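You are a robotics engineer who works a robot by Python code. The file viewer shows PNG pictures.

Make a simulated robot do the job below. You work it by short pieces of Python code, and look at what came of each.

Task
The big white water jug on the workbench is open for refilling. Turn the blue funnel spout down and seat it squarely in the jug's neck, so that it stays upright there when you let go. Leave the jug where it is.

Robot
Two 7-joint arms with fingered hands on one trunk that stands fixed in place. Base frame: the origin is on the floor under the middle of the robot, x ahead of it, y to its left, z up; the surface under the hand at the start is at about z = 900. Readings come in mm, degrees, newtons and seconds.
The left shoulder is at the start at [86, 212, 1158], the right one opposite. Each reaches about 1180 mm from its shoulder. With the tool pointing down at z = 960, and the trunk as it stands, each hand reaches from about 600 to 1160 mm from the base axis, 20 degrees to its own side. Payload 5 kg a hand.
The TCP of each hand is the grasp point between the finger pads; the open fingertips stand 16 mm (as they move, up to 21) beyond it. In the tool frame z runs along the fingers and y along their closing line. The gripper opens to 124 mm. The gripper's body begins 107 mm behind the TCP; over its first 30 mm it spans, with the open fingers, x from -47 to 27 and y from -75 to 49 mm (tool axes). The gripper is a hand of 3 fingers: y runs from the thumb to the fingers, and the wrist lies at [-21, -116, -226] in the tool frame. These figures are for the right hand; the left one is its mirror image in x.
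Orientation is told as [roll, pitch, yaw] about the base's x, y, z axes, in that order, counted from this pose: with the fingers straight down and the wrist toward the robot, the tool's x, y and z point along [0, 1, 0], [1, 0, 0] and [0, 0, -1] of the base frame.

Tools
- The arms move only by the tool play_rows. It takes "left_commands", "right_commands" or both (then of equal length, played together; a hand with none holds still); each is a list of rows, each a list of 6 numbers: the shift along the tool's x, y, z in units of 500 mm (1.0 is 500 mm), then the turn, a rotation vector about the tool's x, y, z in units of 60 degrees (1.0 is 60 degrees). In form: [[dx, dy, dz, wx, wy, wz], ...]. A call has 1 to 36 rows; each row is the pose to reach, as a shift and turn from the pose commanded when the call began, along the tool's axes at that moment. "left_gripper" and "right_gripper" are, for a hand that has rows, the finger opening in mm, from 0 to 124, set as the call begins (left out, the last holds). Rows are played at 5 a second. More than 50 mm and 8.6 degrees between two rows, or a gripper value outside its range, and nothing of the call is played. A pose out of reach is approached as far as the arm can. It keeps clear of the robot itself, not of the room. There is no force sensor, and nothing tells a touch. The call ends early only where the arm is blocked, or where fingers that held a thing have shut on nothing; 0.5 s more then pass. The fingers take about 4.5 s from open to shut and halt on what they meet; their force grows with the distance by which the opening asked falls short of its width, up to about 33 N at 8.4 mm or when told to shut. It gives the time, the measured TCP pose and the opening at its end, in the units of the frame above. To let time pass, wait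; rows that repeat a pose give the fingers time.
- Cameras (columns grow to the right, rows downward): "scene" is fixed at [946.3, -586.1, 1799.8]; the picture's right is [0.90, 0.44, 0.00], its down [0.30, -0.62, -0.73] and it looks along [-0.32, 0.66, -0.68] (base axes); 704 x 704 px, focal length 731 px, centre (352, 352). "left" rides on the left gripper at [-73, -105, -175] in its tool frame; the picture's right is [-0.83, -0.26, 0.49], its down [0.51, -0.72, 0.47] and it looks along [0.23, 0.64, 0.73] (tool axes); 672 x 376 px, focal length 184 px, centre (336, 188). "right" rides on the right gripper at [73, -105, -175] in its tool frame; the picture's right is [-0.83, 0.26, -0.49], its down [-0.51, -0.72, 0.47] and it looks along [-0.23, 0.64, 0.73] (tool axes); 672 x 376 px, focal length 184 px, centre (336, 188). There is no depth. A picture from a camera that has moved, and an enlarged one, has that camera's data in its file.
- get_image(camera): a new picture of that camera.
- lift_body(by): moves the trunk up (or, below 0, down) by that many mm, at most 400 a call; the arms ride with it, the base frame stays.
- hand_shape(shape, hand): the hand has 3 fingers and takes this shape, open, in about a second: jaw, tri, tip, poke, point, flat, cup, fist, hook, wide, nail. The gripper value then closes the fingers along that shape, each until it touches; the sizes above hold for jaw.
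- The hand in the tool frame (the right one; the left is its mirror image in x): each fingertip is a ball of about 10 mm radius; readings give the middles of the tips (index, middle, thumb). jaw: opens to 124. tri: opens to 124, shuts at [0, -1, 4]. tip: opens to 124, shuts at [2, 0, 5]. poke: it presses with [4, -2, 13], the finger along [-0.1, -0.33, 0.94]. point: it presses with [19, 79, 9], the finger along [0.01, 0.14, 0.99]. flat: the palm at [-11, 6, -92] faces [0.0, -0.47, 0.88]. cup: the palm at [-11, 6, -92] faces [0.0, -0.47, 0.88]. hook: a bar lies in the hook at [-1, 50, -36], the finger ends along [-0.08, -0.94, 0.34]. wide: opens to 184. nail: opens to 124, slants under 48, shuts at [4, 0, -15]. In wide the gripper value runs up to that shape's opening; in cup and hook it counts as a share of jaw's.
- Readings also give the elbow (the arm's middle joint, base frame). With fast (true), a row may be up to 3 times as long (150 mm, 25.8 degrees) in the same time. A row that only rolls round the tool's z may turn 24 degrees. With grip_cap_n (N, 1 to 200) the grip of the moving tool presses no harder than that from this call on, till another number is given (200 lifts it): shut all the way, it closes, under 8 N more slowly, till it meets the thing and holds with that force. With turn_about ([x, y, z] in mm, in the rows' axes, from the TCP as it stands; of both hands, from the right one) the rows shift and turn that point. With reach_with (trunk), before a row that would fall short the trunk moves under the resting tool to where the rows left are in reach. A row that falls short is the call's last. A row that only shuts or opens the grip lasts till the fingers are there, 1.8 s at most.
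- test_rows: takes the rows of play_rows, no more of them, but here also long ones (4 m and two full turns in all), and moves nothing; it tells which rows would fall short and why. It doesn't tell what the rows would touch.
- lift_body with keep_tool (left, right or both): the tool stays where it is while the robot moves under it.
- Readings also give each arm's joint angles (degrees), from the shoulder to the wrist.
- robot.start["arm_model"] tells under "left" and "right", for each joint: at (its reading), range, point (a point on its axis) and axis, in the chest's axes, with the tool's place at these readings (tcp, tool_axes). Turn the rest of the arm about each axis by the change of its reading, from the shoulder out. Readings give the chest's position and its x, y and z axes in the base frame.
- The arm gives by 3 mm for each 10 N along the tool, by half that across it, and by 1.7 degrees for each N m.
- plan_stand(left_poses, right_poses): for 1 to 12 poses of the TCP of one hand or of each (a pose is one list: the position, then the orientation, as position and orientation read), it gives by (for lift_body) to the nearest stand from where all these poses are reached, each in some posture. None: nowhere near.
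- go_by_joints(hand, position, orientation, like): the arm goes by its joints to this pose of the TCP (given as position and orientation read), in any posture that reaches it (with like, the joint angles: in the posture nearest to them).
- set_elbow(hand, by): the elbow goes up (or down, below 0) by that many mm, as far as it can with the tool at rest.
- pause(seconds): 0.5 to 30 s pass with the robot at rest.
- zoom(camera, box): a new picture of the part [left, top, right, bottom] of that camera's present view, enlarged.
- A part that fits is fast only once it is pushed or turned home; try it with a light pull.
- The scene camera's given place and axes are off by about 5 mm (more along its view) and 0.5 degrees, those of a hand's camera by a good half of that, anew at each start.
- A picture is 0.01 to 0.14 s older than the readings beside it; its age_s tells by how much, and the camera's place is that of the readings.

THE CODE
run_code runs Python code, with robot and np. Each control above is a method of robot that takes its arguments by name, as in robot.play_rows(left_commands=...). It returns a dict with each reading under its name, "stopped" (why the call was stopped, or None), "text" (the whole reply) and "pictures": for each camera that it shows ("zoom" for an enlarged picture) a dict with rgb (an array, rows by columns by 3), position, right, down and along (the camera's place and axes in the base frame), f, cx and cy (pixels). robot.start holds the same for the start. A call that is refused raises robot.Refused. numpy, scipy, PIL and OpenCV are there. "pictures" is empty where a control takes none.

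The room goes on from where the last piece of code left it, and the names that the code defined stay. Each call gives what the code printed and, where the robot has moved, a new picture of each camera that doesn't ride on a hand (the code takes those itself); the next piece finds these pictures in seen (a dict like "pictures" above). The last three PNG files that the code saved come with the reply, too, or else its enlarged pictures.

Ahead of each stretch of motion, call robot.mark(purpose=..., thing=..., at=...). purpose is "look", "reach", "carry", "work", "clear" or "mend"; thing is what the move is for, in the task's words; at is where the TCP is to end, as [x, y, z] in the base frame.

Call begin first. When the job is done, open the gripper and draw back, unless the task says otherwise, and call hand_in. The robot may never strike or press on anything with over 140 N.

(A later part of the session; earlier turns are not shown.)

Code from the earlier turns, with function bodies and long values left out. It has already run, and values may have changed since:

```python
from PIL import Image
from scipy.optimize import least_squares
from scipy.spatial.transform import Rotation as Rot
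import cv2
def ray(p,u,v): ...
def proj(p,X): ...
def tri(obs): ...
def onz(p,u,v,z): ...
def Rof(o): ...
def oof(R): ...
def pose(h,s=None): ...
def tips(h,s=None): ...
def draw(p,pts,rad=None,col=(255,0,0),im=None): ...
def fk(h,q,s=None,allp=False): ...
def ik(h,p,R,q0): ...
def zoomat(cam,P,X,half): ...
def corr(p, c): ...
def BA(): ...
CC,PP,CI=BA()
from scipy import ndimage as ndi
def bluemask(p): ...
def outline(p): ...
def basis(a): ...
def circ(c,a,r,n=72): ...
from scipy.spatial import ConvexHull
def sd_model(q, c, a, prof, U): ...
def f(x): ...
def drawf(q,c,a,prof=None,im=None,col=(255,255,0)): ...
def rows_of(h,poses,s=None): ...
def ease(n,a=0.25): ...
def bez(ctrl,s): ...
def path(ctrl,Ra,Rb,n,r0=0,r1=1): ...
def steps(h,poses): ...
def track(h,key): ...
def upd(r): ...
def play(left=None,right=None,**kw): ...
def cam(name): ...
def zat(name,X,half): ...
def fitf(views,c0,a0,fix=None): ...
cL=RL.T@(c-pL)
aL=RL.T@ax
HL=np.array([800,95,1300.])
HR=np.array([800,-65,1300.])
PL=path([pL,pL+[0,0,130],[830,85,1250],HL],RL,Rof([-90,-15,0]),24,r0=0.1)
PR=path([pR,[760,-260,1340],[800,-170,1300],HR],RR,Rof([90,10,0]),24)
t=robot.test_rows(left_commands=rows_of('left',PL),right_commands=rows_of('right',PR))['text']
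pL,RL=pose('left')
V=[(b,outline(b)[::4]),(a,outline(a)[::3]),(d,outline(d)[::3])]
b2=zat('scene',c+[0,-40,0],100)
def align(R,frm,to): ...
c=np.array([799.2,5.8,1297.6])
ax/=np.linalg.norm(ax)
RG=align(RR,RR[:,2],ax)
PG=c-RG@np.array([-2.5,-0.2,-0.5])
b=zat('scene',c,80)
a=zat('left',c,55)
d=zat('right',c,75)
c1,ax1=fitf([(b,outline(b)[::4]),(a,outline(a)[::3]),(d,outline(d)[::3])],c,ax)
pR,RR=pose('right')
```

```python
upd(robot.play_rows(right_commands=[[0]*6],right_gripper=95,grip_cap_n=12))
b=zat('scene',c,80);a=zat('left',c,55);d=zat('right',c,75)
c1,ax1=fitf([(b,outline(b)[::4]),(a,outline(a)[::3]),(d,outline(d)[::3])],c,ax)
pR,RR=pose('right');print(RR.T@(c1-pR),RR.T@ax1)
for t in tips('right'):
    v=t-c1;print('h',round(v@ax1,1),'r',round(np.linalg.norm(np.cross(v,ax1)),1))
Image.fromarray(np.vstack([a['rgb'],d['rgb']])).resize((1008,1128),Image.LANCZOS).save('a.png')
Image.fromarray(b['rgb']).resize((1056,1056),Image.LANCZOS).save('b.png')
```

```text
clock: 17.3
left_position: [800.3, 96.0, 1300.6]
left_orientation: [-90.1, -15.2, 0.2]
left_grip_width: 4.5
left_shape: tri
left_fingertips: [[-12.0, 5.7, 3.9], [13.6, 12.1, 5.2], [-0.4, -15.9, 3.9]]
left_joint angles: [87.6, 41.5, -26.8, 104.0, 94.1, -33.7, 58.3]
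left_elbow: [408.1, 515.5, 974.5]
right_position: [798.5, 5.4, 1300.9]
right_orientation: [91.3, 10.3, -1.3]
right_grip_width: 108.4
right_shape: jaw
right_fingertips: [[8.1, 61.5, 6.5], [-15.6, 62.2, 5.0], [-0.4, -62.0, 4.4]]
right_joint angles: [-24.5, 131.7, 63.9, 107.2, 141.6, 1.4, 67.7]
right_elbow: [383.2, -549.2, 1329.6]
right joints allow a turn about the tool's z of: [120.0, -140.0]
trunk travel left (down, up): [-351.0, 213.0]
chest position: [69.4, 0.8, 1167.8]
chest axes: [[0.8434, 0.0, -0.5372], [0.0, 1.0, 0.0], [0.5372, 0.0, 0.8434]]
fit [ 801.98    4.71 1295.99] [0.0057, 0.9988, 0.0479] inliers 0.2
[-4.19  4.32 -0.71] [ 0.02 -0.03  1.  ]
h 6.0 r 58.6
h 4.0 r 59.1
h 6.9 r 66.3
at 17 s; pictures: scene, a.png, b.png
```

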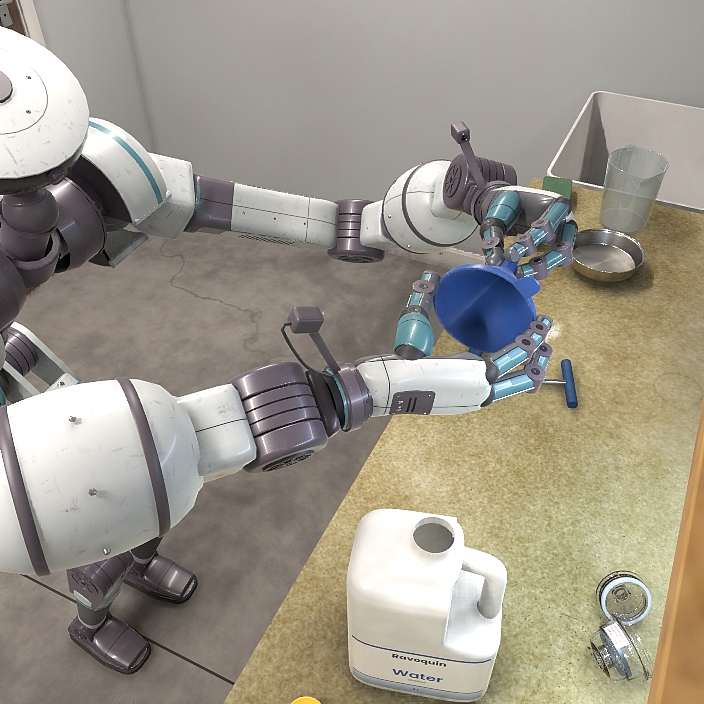

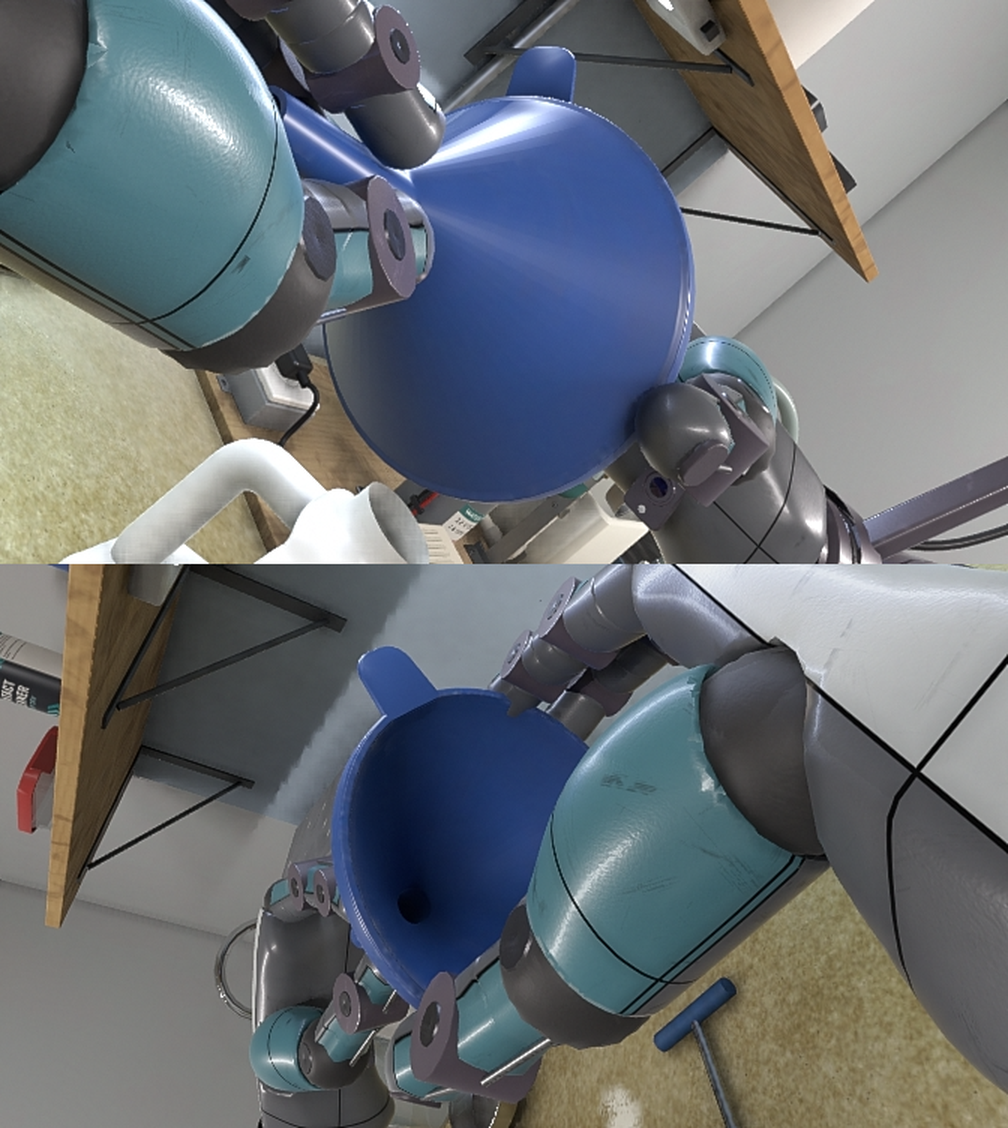

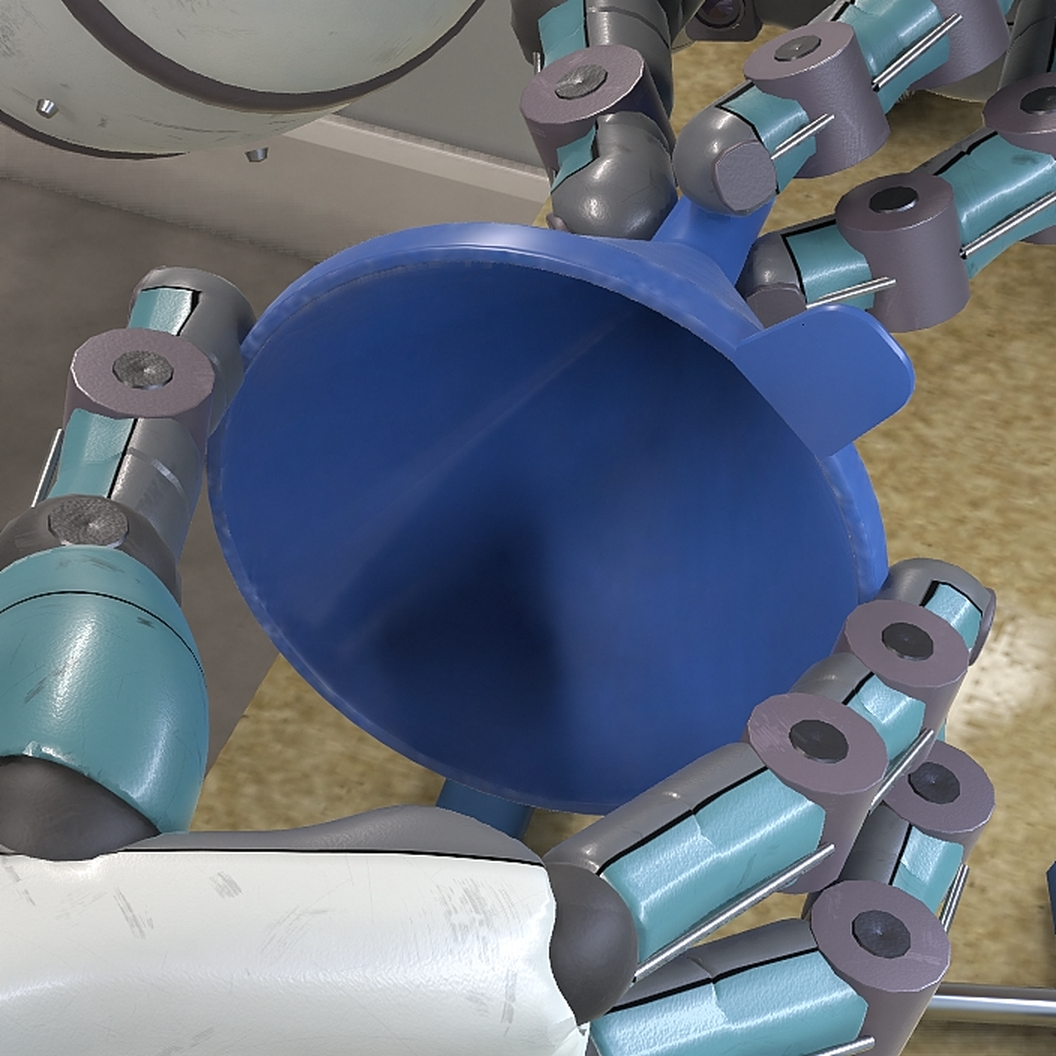

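```python
pL,RL=pose('left');LB=pL+np.array([-10,85,0.])
robot.mark(purpose='clear',thing='blue funnel',at=list(map(float,LB)))
upd(robot.play_rows(left_commands=[[0]*6],left_gripper=45))
b=zat('scene',c+[0,20,0],85);a=zat('left',c+[0,30,0],55);d=zat('right',c,60)
c1,ax1=fitf([(b,outline(b)[::4]),(a,outline(a)[::3]),(d,outline(d)[::3])],c,ax)
pR,RR=pose('right');print(RR.T@(c1-pR),RR.T@ax1)
Image.fromarray(np.vstack([drawf(a,c1,ax1),drawf(d,c1,ax1)])).resize((1008,1128),Image.LANCZOS).save('a.png')
Image.fromarray(drawf(b,c1,ax1)).resize((1056,1056),Image.LANCZOS).save('b.png')
```

```text
clock: 19.0
left_position: [800.3, 96.1, 1300.6]
left_orientation: [-90.1, -15.1, 0.2]
left_grip_width: 44.3
left_shape: tri
left_fingertips: [[-11.8, 32.0, 4.8], [13.4, 31.8, 5.4], [-0.6, -33.7, 3.4]]
left_joint angles: [87.5, 41.5, -26.7, 104.0, 94.1, -33.7, 58.3]
left_elbow: [408.1, 515.5, 974.5]
right_position: [798.5, 5.5, 1300.8]
right_orientation: [91.2, 10.1, -1.3]
right_grip_width: 108.7
right_shape: jaw
right_fingertips: [[8.1, 61.5, 6.5], [-15.6, 62.2, 5.0], [-0.1, -63.4, 3.3]]
right_joint angles: [-24.4, 131.7, 63.8, 107.2, 141.6, 1.5, 67.8]
right_elbow: [383.2, -549.2, 1329.6]
left joints allow a turn about the tool's z of: [190.0, -160.0]
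trunk travel left (down, up): [-351.0, 213.0]
chest position: [69.4, 0.8, 1167.8]
chest axes: [[0.8434, 0.0, -0.5372], [0.0, 1.0, 0.0], [0.5372, 0.0, 0.8434]]
fit [ 801.21    4.68 1295.71] [0.0084, 0.9993, 0.0373] inliers 0.24
[-4.52  3.58 -0.86] [ 0.01 -0.02  1.  ]
at 19 s; pictures: scene, a.png, b.png
```

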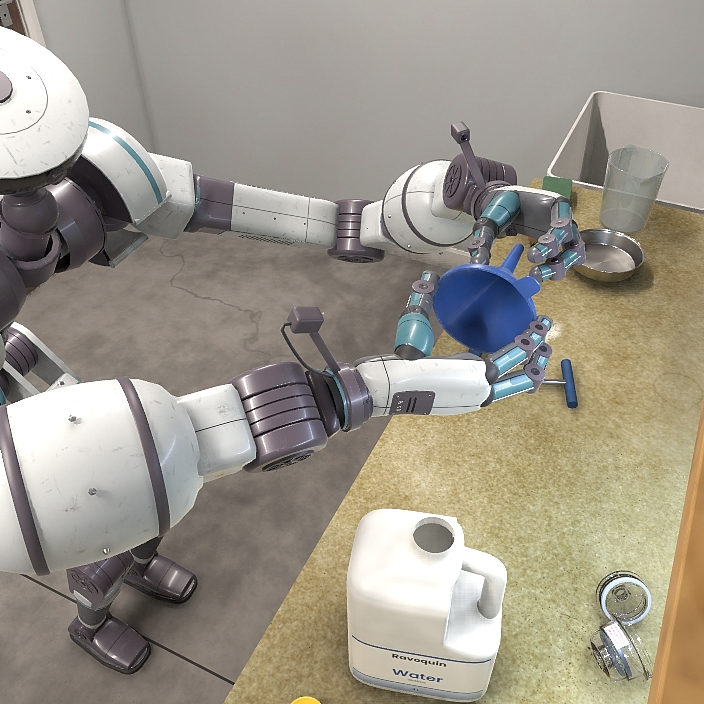

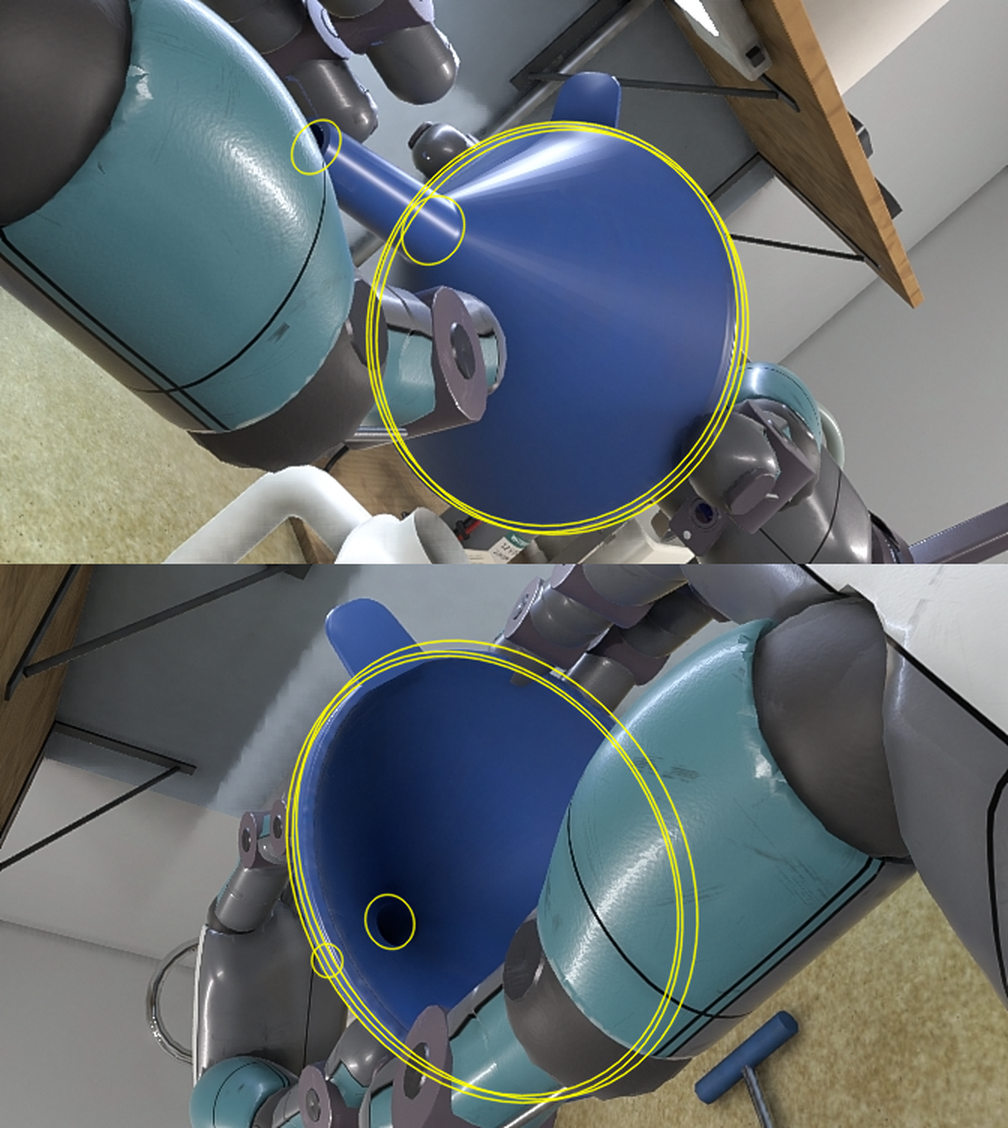

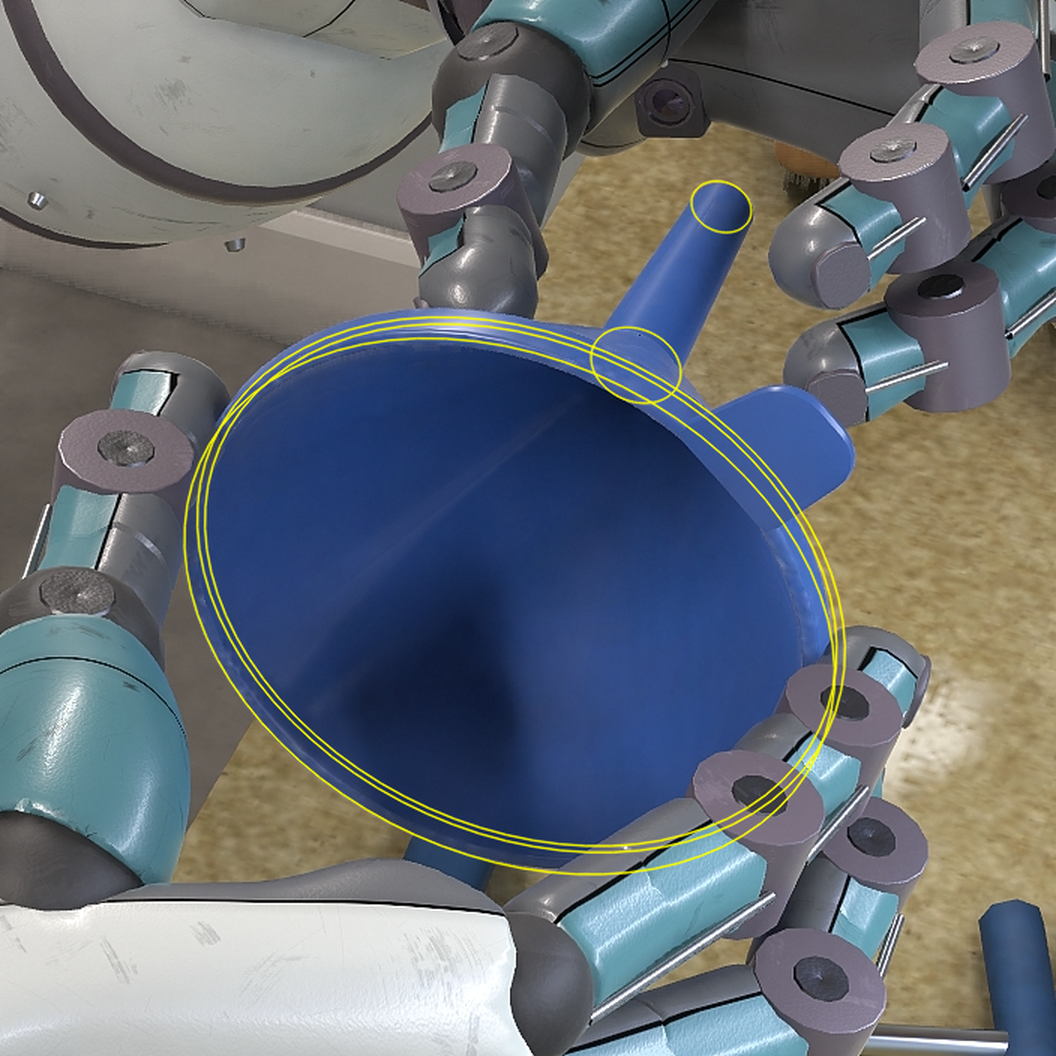

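```python
NECK=CI['neck'][:3].copy()
cR=np.array([-3.5,1.5,-0.5]);aR=np.array([0.008,-0.008,1]);aR/=np.linalg.norm(aR)
pR,RR=pose('right')
for yaw in (-15,0,15,30):
    RT=Rof([0,0,yaw]);RT=align(RT,RT@aR,[0,0,-1]);PT=NECK+[0,0,150]-RT@cR
    key=[(PT,RT),(PT-[0,0,95],RT)]
    track('right',key);print(robot.test_rows(right_commands=rows_of('right',key))['text'].split('\n')[0])
```

```text
right [ 826.57 -178.13 1305.41] [ -0.46  -0.46 -15.  ] q [ -8. 147.  60.  85.  97. -76.  60.] err 0.0 elbow [ 370. -445. 1465.]
   right [ 826.57 -178.13 1210.41] [ -0.46  -0.46 -15.  ] q [-11. 144.  57.  94.  91. -71.  68.] err 0.0 elbow [ 380. -465. 1439.]
every row is in reach
   right [ 825.62 -178.4  1305.41] [-0.46 -0.46  0.  ] q [ -3. 147.  52.  85. 108. -64.  43.] err 0.0 elbow [ 345. -448. 1484.]
   right [ 825.62 -178.4  1210.41] [-0.46 -0.46  0.  ] q [ -5. 145.  48.  94. 102. -57.  51.] err 0.0 elbow [ 355. -464. 1464.]
every row is in reach
   right [ 824.76 -178.91 1305.41] [-0.46 -0.46 15.  ] q [ -5. 144.  55.  84. 114. -61.  25.] err 0.0 elbow [ 349. -468. 1466.]
   right [ 824.76 -178.91 1210.41] [-0.46 -0.46 15.  ] q [ -8. 142.  51.  92. 108. -53.  31.] err 0.0 elbow [ 356. -486. 1443.]
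every row is in reach
   right [ 824.07 -179.62 1305.41] [-0.46 -0.46 30.  ] q [-13. 140.  66.  81. 117. -65.   8.] err 0.0 elbow [ 373. -491. 1422.]
   right [ 824.07 -179.62 1210.41] [-0.46 -0.46 30.  ] q [-16. 137.  62.  89. 111. -57.  12.] err 0.0 elbow [ 375. -514. 1392.]
every row is in reach
at 19 s; pictures: scene
```

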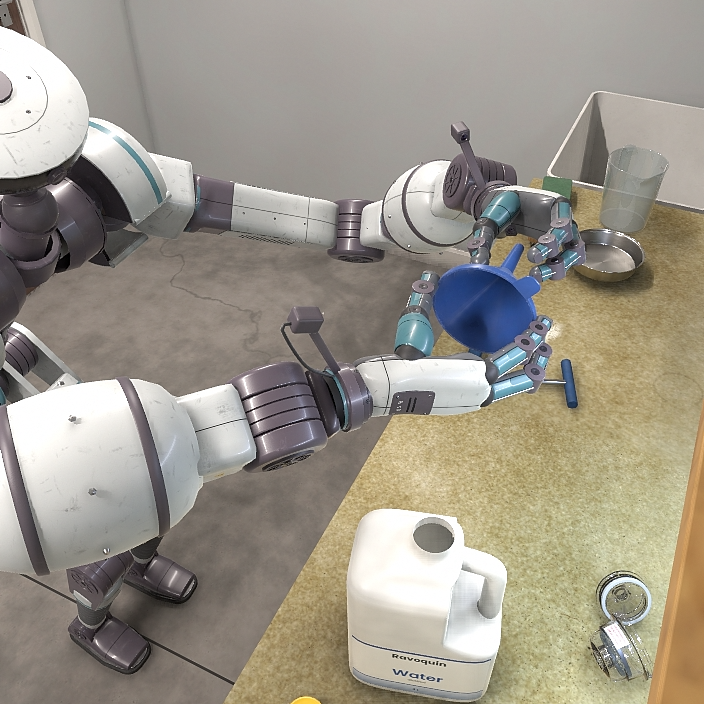

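```python
RT=Rof([0,0,10]);RT=align(RT,RT@aR,[0,0,-1]);PT=NECK+[0,0,152]-RT@cR
pL,RL=pose('left');pR,RR=pose('right')
n=26
PR=path([pR,pR+[0,-70,0],PT+[0,20,25],PT],RR,RT,n,r0=0.1)
LB=pL+np.array([-15,100,0.])
PL=path([pL,pL+[0,55,0],LB],RL,RL,7);PL+= [PL[-1]]*(n-7)
print(steps('left',PL),steps('right',PR))
print(np.array([p+R@(cR+aR*125) for p,R in PR])[::2])
t=robot.test_rows(left_commands=rows_of('left',PL),right_commands=rows_of('right',PR))['text'];print(t)
assert 'every row is in reach' in t
robot.mark(purpose='carry',thing='blue funnel',at=list(map(float,PT-[0,0,95])))
play(left=PL,right=PR,left_gripper=120)
pR,RR=pose('right');c=pR+RR@cR;ax=RR@aR;print(c,ax)
b=zat('scene',c+ax*70,110);a=zat('left',c+ax*85,45);d=zat('right',c+ax*40,60)
Image.fromarray(np.vstack([drawf(a,c,ax),drawf(d,c,ax)])).resize((1008,1128),Image.LANCZOS).save('a.png')
Image.fromarray(drawf(b,c,ax)).resize((1056,1056),Image.LANCZOS).save('b.png')
```

```text
(np.float64(17.727498231909113), np.float64(1.1271992048226565e-14)) (np.float64(8.922462039068245), np.float64(6.099090813087324))
[[ 801.84  128.89 1300.82]
 [ 801.98  120.65 1300.99]
 [ 802.18  106.12 1298.79]
 [ 801.3    87.54 1286.02]
 [ 800.7    65.69 1269.2 ]
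 [ 800.9    39.36 1250.45]
 [ 802.37    7.97 1232.11]
 [ 805.35  -27.9  1216.38]
 [ 809.8   -66.54 1204.76]
 [ 815.35 -105.57 1197.42]
 [ 821.18 -141.88 1192.92]
 [ 825.45 -168.44 1188.44]
 [ 827.   -180.59 1183.74]]
every row is in reach
left fingertips at the last pose, as now bent (base frame): [[813.0, 191.0, 1321.0], [819.0, 191.0, 1296.0], [752.0, 192.0, 1292.0]]
right fingertips at the last pose, as now bent (base frame): [[884.0, -161.0, 1301.0], [889.0, -184.0, 1303.0], [763.0, -190.0, 1302.0]]
L steps (np.float64(17.727498231909113), np.float64(1.1271992048226565e-14))
R steps (np.float64(8.922462039068245), np.float64(6.099090813087324))
clock: 24.6
left_position: [786.0, 195.2, 1300.1]
left_orientation: [-90.1, -15.1, 0.2]
left_grip_width: 117.5
left_shape: tri
left_fingertips: [[-12.9, 69.2, 4.9], [11.6, 69.7, 5.0], [0.9, -71.1, 3.0]]
left_joint angles: [81.9, 46.6, -17.2, 102.0, 107.5, -39.8, 47.2]
left_elbow: [362.6, 551.3, 963.4]
right_position: [824.1, -179.8, 1306.5]
right_orientation: [-0.2, -0.7, 9.8]
right_grip_width: 108.7
right_shape: jaw
right_fingertips: [[8.1, 61.5, 6.5], [-15.6, 62.2, 5.0], [-0.1, -63.4, 3.3]]
right_joint angles: [-7.9, 142.8, 60.2, 84.9, 107.1, -65.2, 33.1]
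right_elbow: [357.3, -477.9, 1452.2]
left joints allow a turn about the tool's z of: [180.0, -160.0]
right joints allow a turn about the tool's z of: [40.0, -70.0]
trunk travel left (down, up): [-351.0, 213.0]
chest position: [69.5, 0.6, 1168.2]
chest axes: [[0.8436, 0.0001, -0.537], [0.0, 1.0, 0.0002], [0.537, -0.0002, 0.8436]]
[ 826.17 -182.99 1307.03] [ 0.    0.01 -1.  ]
at 25 s; pictures: scene, a.png, b.png
```

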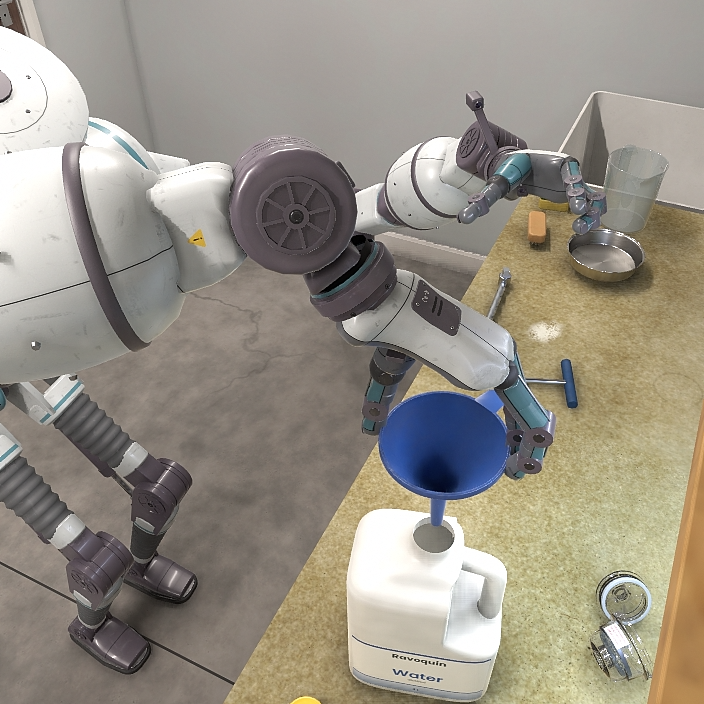

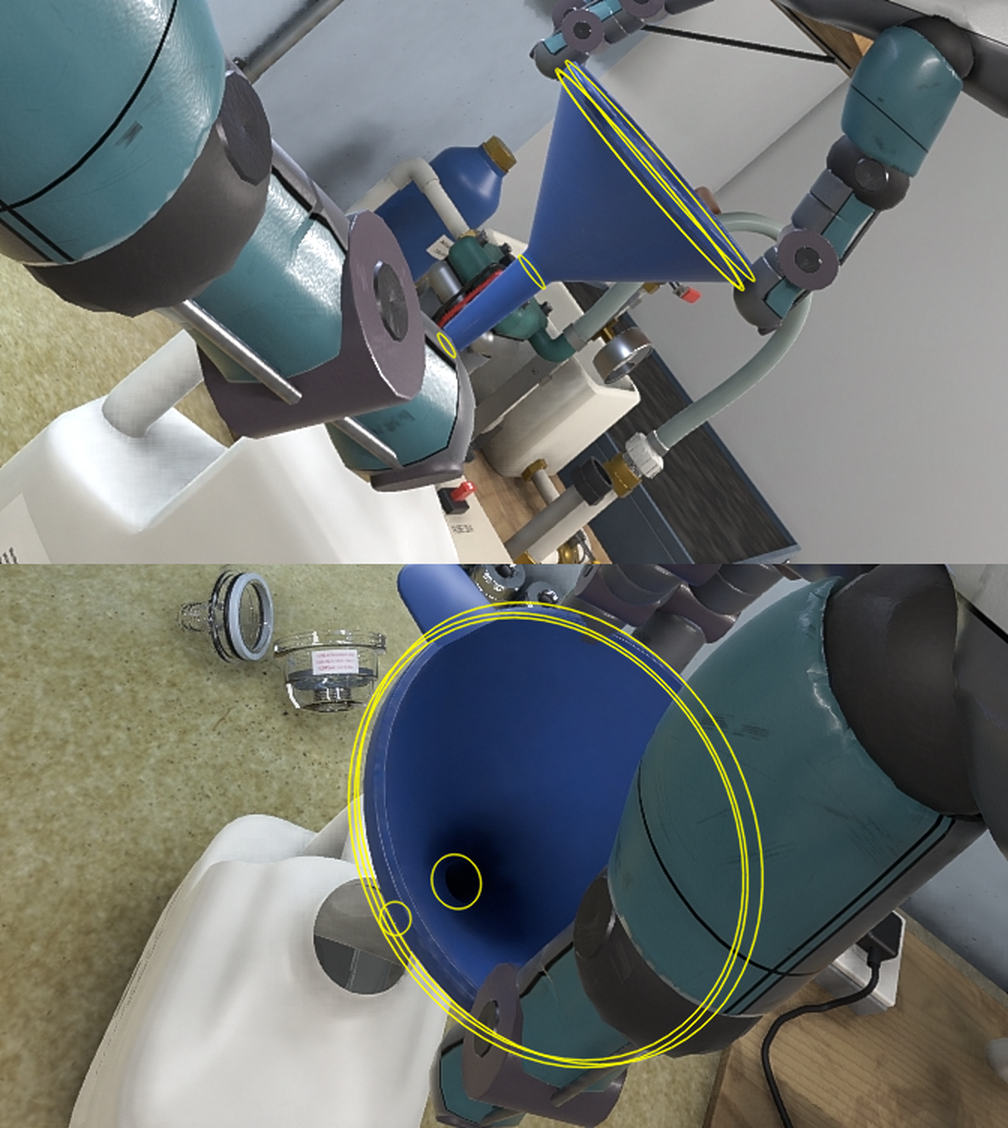

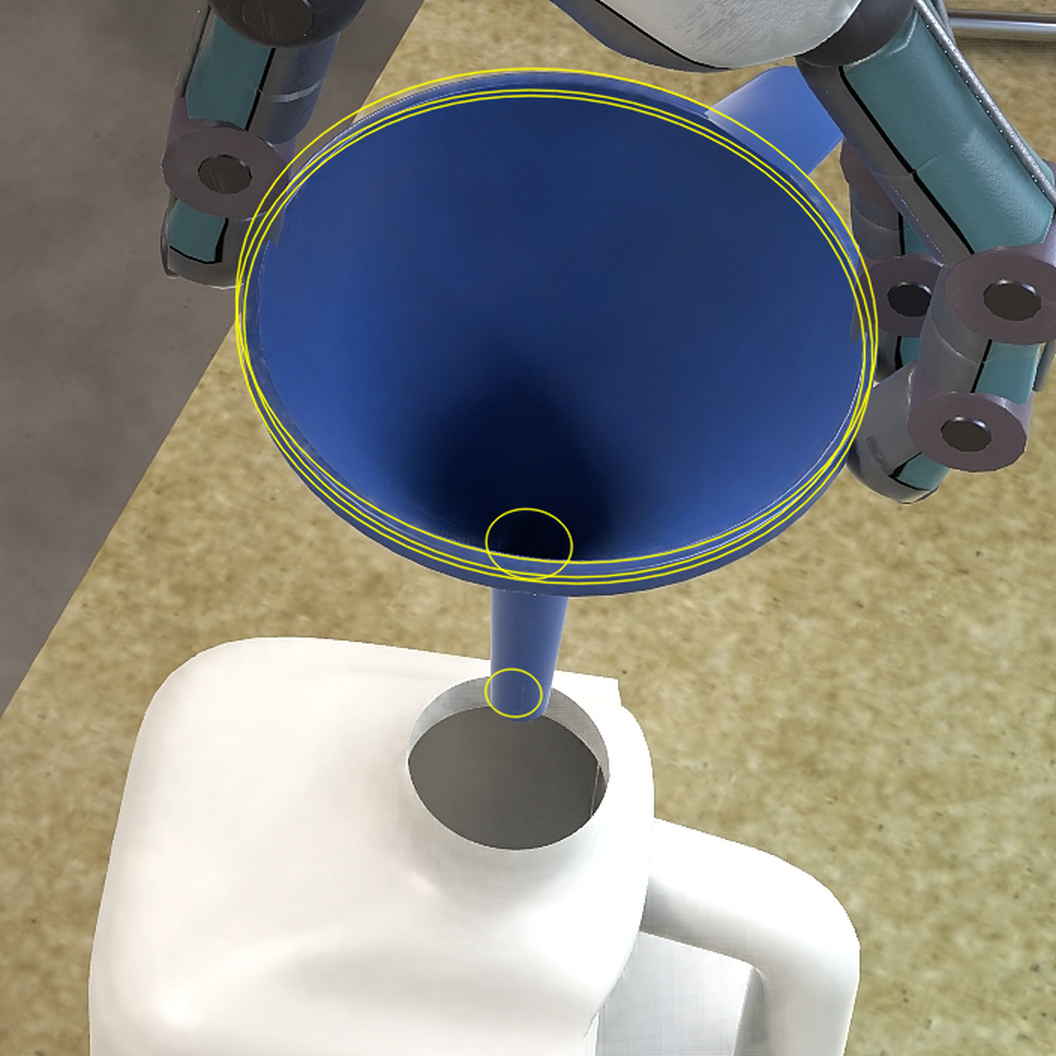

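```python
def zraw(name,X,half): return zoomat(name,cam(name),X,half)
nr=zraw('right',NECK,32);ns=zraw('scene',NECK+[0,0,30],59);fs=zraw('scene',c+ax*35,75);fl=zraw('left',c+ax*55,32);fr=zraw('right',c,58)
def sample(img,U):
    return np.stack([ndi.map_coordinates(img[...,k],[U[...,1],U[...,0]],order=1,mode='nearest') for k in range(3)],-1)
def snap(p,U,N,w,thr=6):
    img=cv2.GaussianBlur(p['rgb'].astype(np.float32),(0,0),0.8);t=np.arange(-w,w+.01,.25)
    Vv=sample(img,U[:,None]+N[:,None]*t[None,:,None]);g=np.linalg.norm(np.gradient(Vv,axis=1),axis=2)*4
    i=g.argmax(1);ok=(g.max(1)>thr)&(i>0)&(i<len(t)-1)
    H,W=img.shape[:2];Q=U+N*t[i][:,None];ok&=(Q[:,0]>3)&(Q[:,0]<W-3)&(Q[:,1]>3)&(Q[:,1]<H-3)
    return Q[ok]
def dots(p,U,im=None,col=(255,0,0)):
    im=np.ascontiguousarray(p['rgb']).copy() if im is None else im
    for u in U: cv2.circle(im,(int(u[0]*16),int(u[1]*16)),14,col,-1,cv2.LINE_AA,4)
    return im
def neckpts(p,k,w):
    U=proj(corr(p,CC[k]),circ(NECK,[0,0,1.],21,48));T=np.roll(U,-1,0)-np.roll(U,1,0);N=np.c_[T[:,1],-T[:,0]];N/=np.linalg.norm(N,axis=1)[:,None]
    return snap(p,U,N,w),U
Un,U0=neckpts(nr,'r',8);Us,U1=neckpts(ns,'s',6)
Image.fromarray(dots(nr,U0,dots(nr,Un),(0,255,0))).resize((1344,752),Image.LANCZOS).save('a.png')
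Image.fromarray(np.hstack([dots(ns,U1,dots(ns,Us),(0,255,0)),dots(fs,outline(fs)[::6])])).save('b.png')
Image.fromarray(np.vstack([fl['rgb'],fr['rgb']])).resize((1344,1504),Image.LANCZOS).save('c.png')
```

```text
at 25 s; pictures: a.png, b.png, c.png
```

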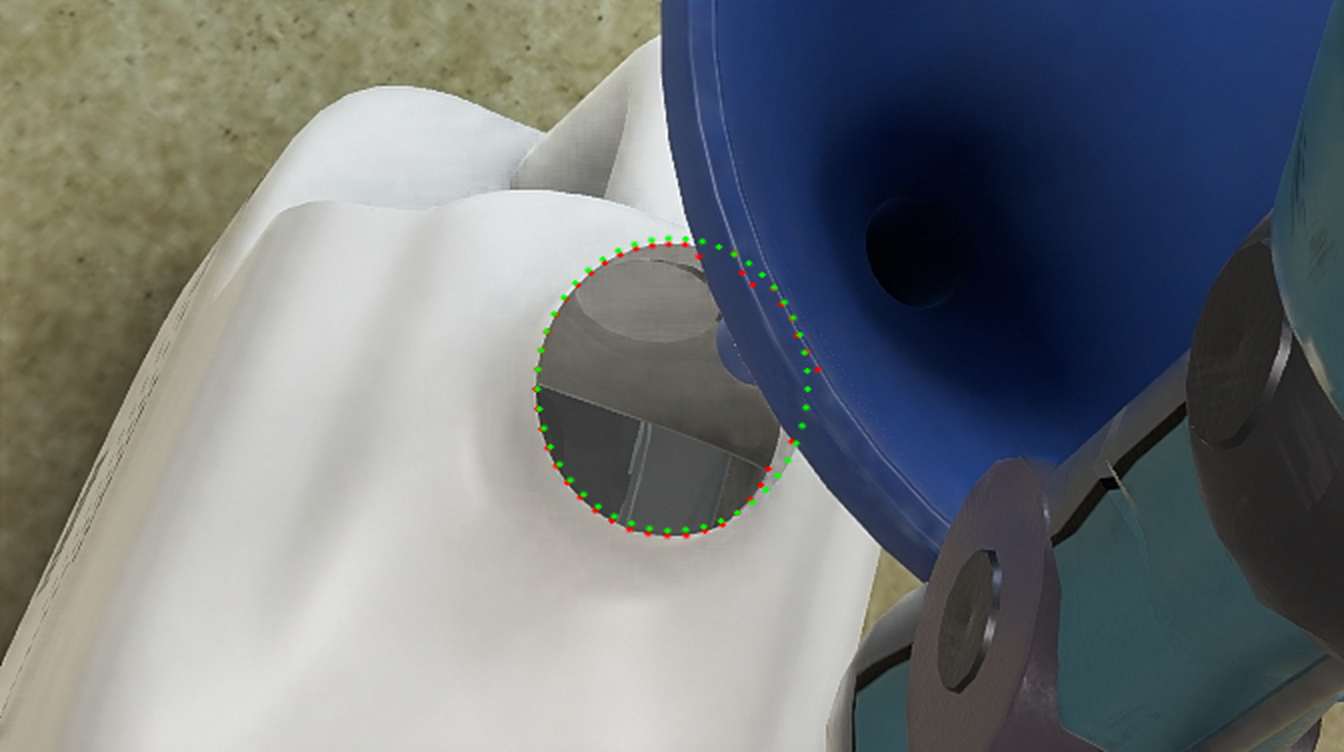

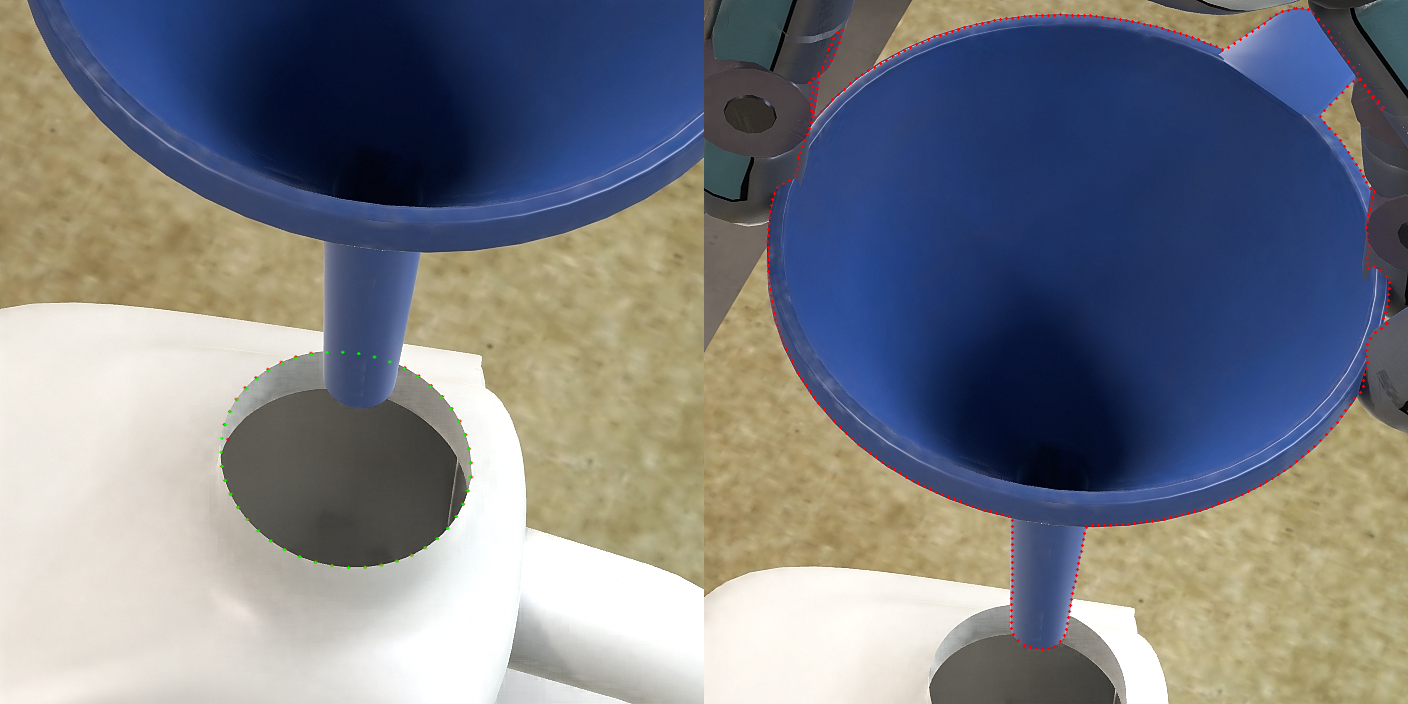

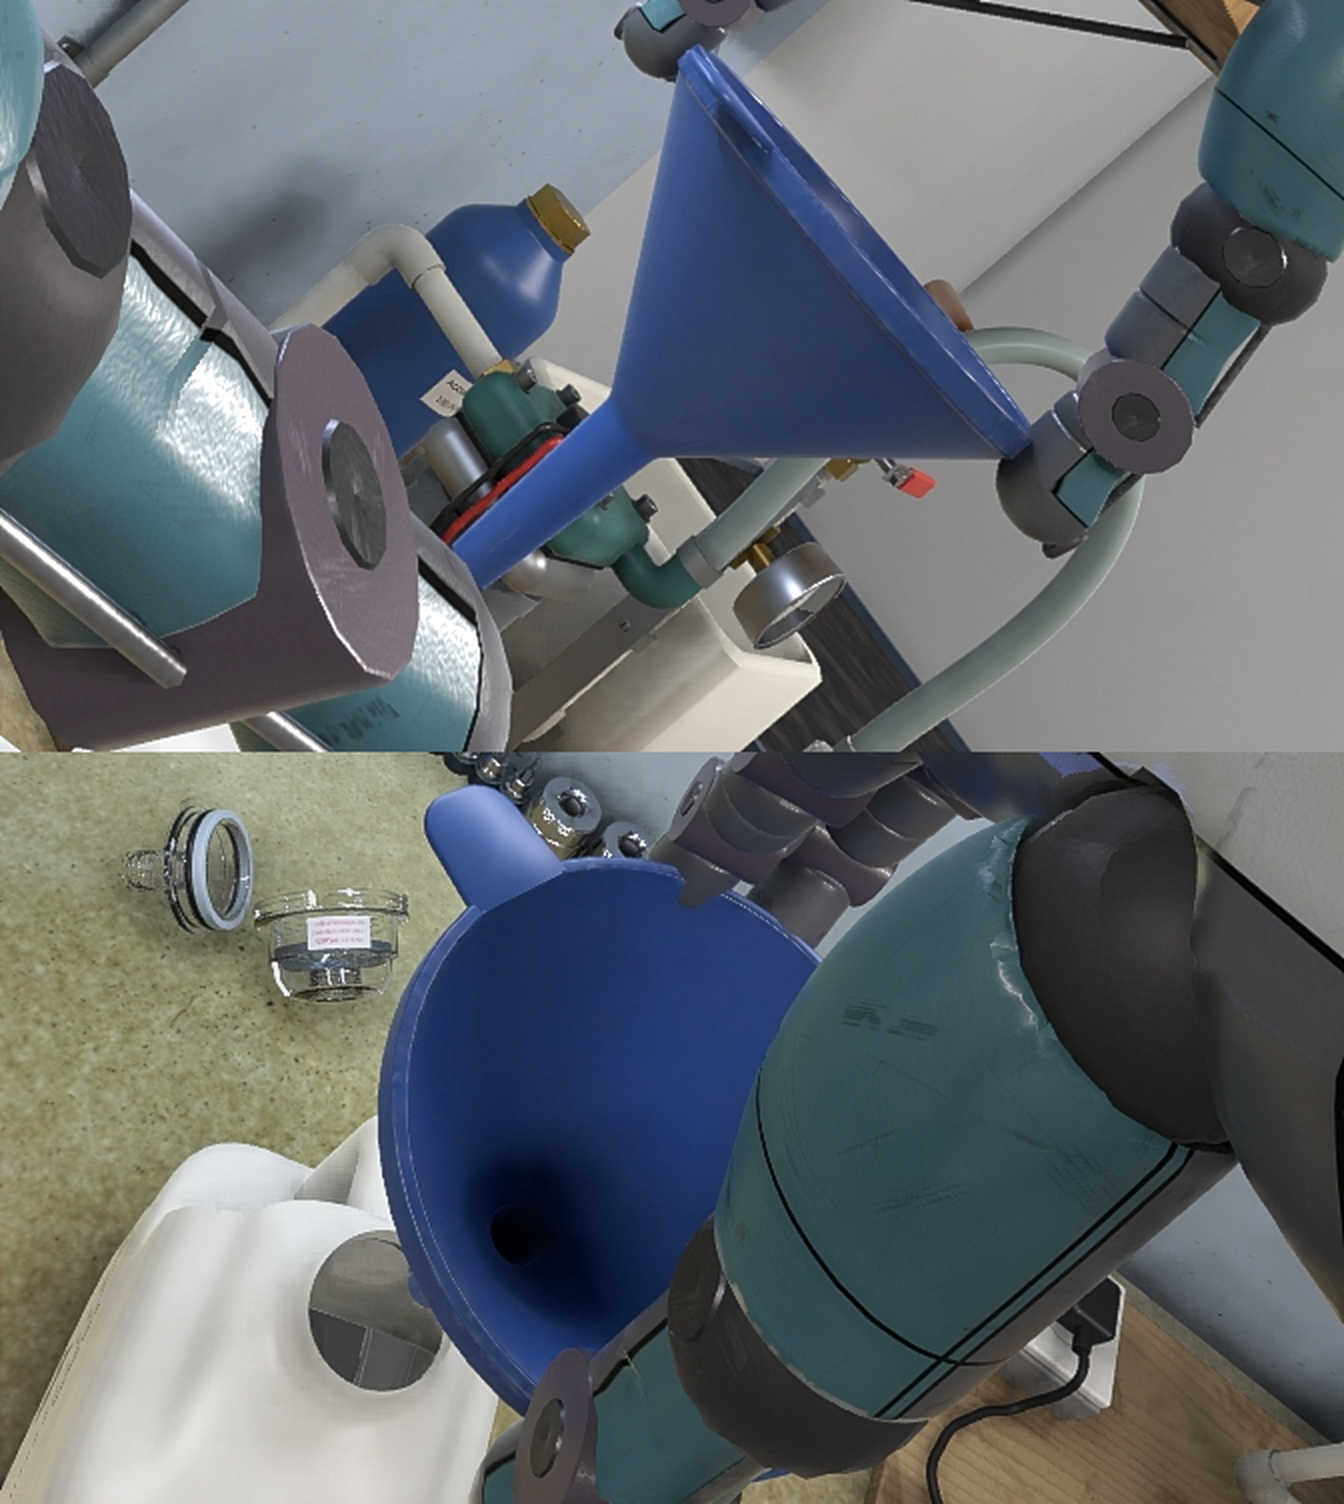

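```python
def circ2(c,a,r,ydir,k,n=72):
    u=ydir-a*(ydir@a);u/=np.linalg.norm(u);v=np.cross(a,u);t=np.linspace(0,2*np.pi,n,endpoint=False)
    w=r/57.4
    return c+np.outer(np.cos(t),u)*(r+k[0]*w)+np.outer(np.sin(t),v)*(r+k[1]*w)
def sd2(q,c,a,prof,U,ydir,k):
    cs=[proj(q,circ2(c+a*h,a,r,ydir,k)) for h,r in prof];out=[]
    for i in range(len(cs)-1):
        E=ConvexHull(np.vstack([cs[i],cs[i+1]])).equations
        out.append((U@E[:,:2].T+E[:,2]).max(1))
    return np.min(out,0)*((c-q['position'])@q['along'])/q['f']
def edge(p,step=5):
    a=cv2.GaussianBlur(p['rgb'].astype(np.float32),(0,0),0.7)
    m=((a[...,2]-a[...,0])>24)&((a[...,2]-a[...,1])>20)&(a[...,2]>1.32*a[...,1])
    m=ndi.binary_closing(m,iterations=2)
    l,n=ndi.label(m);m=ndi.binary_fill_holes(l==np.argmax(ndi.sum(m,l,range(1,n+1)))+1)
    U=max(cv2.findContours(m.astype(np.uint8),cv2.RETR_EXTERNAL,cv2.CHAIN_APPROX_NONE)[0],key=len)[:,0,:].astype(float)
    T=np.roll(U,-3,0)-np.roll(U,3,0);N=np.c_[T[:,1],-T[:,0]];N/=np.linalg.norm(N,axis=1)[:,None]+1e-9
    return snap(p,U[::step],N[::step],3,4)
FV=[('r',nr,edge(nr,3)),('r',fr,edge(fr)),('s',ns,edge(ns,8)),('s',fs,edge(fs,10)),('l',fl,edge(fl,3))]
Un2=Un[(Un[:,0]<345)|(Un[:,1]>255)]
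NV=[('r',nr,Un2),('s',ns,Us)]
ydir=RR[:,1]
def un(x):
    a=np.array([x[3]/100,x[4]/100,-1]);a/=np.linalg.norm(a)
    prof=[(0,57.4),(x[7],57.4),(x[7]+.1,x[8]),(x[9],x[10]),(x[11],x[12])]
    return x[:3],a,x[5:7],prof,x[13:17],dict(zip('srl',x[17:].reshape(3,6)))
x0=np.r_[c,0,0,-1,1,6,56,74,8.3,125.3,5.7,NECK,21,np.zeros(18)]
def f(x):
    cc,a,k,prof,N,dc=un(x);r=[]
    for kk,p,U in FV:
        e=sd2(corr(p,CC[kk]+dc[kk]),cc,a,prof,U,ydir,k);r.append(np.sign(e)*np.sqrt(np.log1p((e/FS)**2))*FS/1.0)
    for kk,p,U in NV:
        q=corr(p,CC[kk]+dc[kk]);Q=np.array([onz(q,u,v,N[2]) for u,v in U]);r.append((np.hypot(Q[:,0]-N[0],Q[:,1]-N[1])-N[3])/0.7)
    r.append((x[5:13]-x0[5:13])/[2,2,1,1,2,.5,1,.3])
    for kk in 'srl': r.append(dc[kk]/[1.5,1.5,2,.2,.2,.2])
    r.append((N[:3]-NECK)/1.5)
    return np.concatenate(r)
x=x0
for FS in (1.5,0.4):
    r=least_squares(f,x,max_nfev=30);x=r.x
cc,a_,k,prof,N,dc=un(x);print(cc,(a_*57.3),k,np.array(prof),N,dc)
hs=prof[3][0]-(N[3]-prof[3][1])*(prof[3][0]-prof[2][0])/(prof[2][1]-prof[3][1]);print('seat h',hs,'seat point',cc+a_*hs,'to go',N[:3]-(cc+a_*hs))
def drawf2(q,c,a,prof,ydir,k):
    im=np.ascontiguousarray(q['rgb']).copy()
    for h,rr in prof: cv2.polylines(im,[(proj(q,circ2(c+a*h,a,rr,ydir,k))*16).astype(np.int32)],True,(255,255,0),1,cv2.LINE_AA,4)
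    return im
ims=[dots(p,U,drawf2(corr(p,CC[kk]+dc[kk]),cc,a_,prof,ydir,k)) for kk,p,U in FV]
Image.fromarray(np.vstack([ims[0],ims[1],ims[4]])).save('a.png');Image.fromarray(np.hstack(ims[2:4])).save('b.png')
```

```text
[ 827.52 -186.16 1308.1 ] [  0.33   0.87 -57.29] [-1.06  0.44] [[  0.    57.4 ]
 [  5.85  57.4 ]
 [  5.95  56.1 ]
 [ 72.31   8.46]
 [124.93   5.9 ]] [ 826.87 -182.48 1156.12   21.01] {'s': array([ 0.1 ,  0.15,  0.6 , -0.03, -0.03,  0.04]), 'r': array([ 0.39, -0.25, -0.62,  0.04,  0.05, -0.01]), 'l': array([-0.61, -0.05, -0.46, -0.01, -0.09,  0.1 ])}
seat h 54.83461474572549 seat point [ 827.84 -185.32 1253.27] to go [ -0.97   2.84 -97.15]
at 25 s; pictures: a.png, b.png
```

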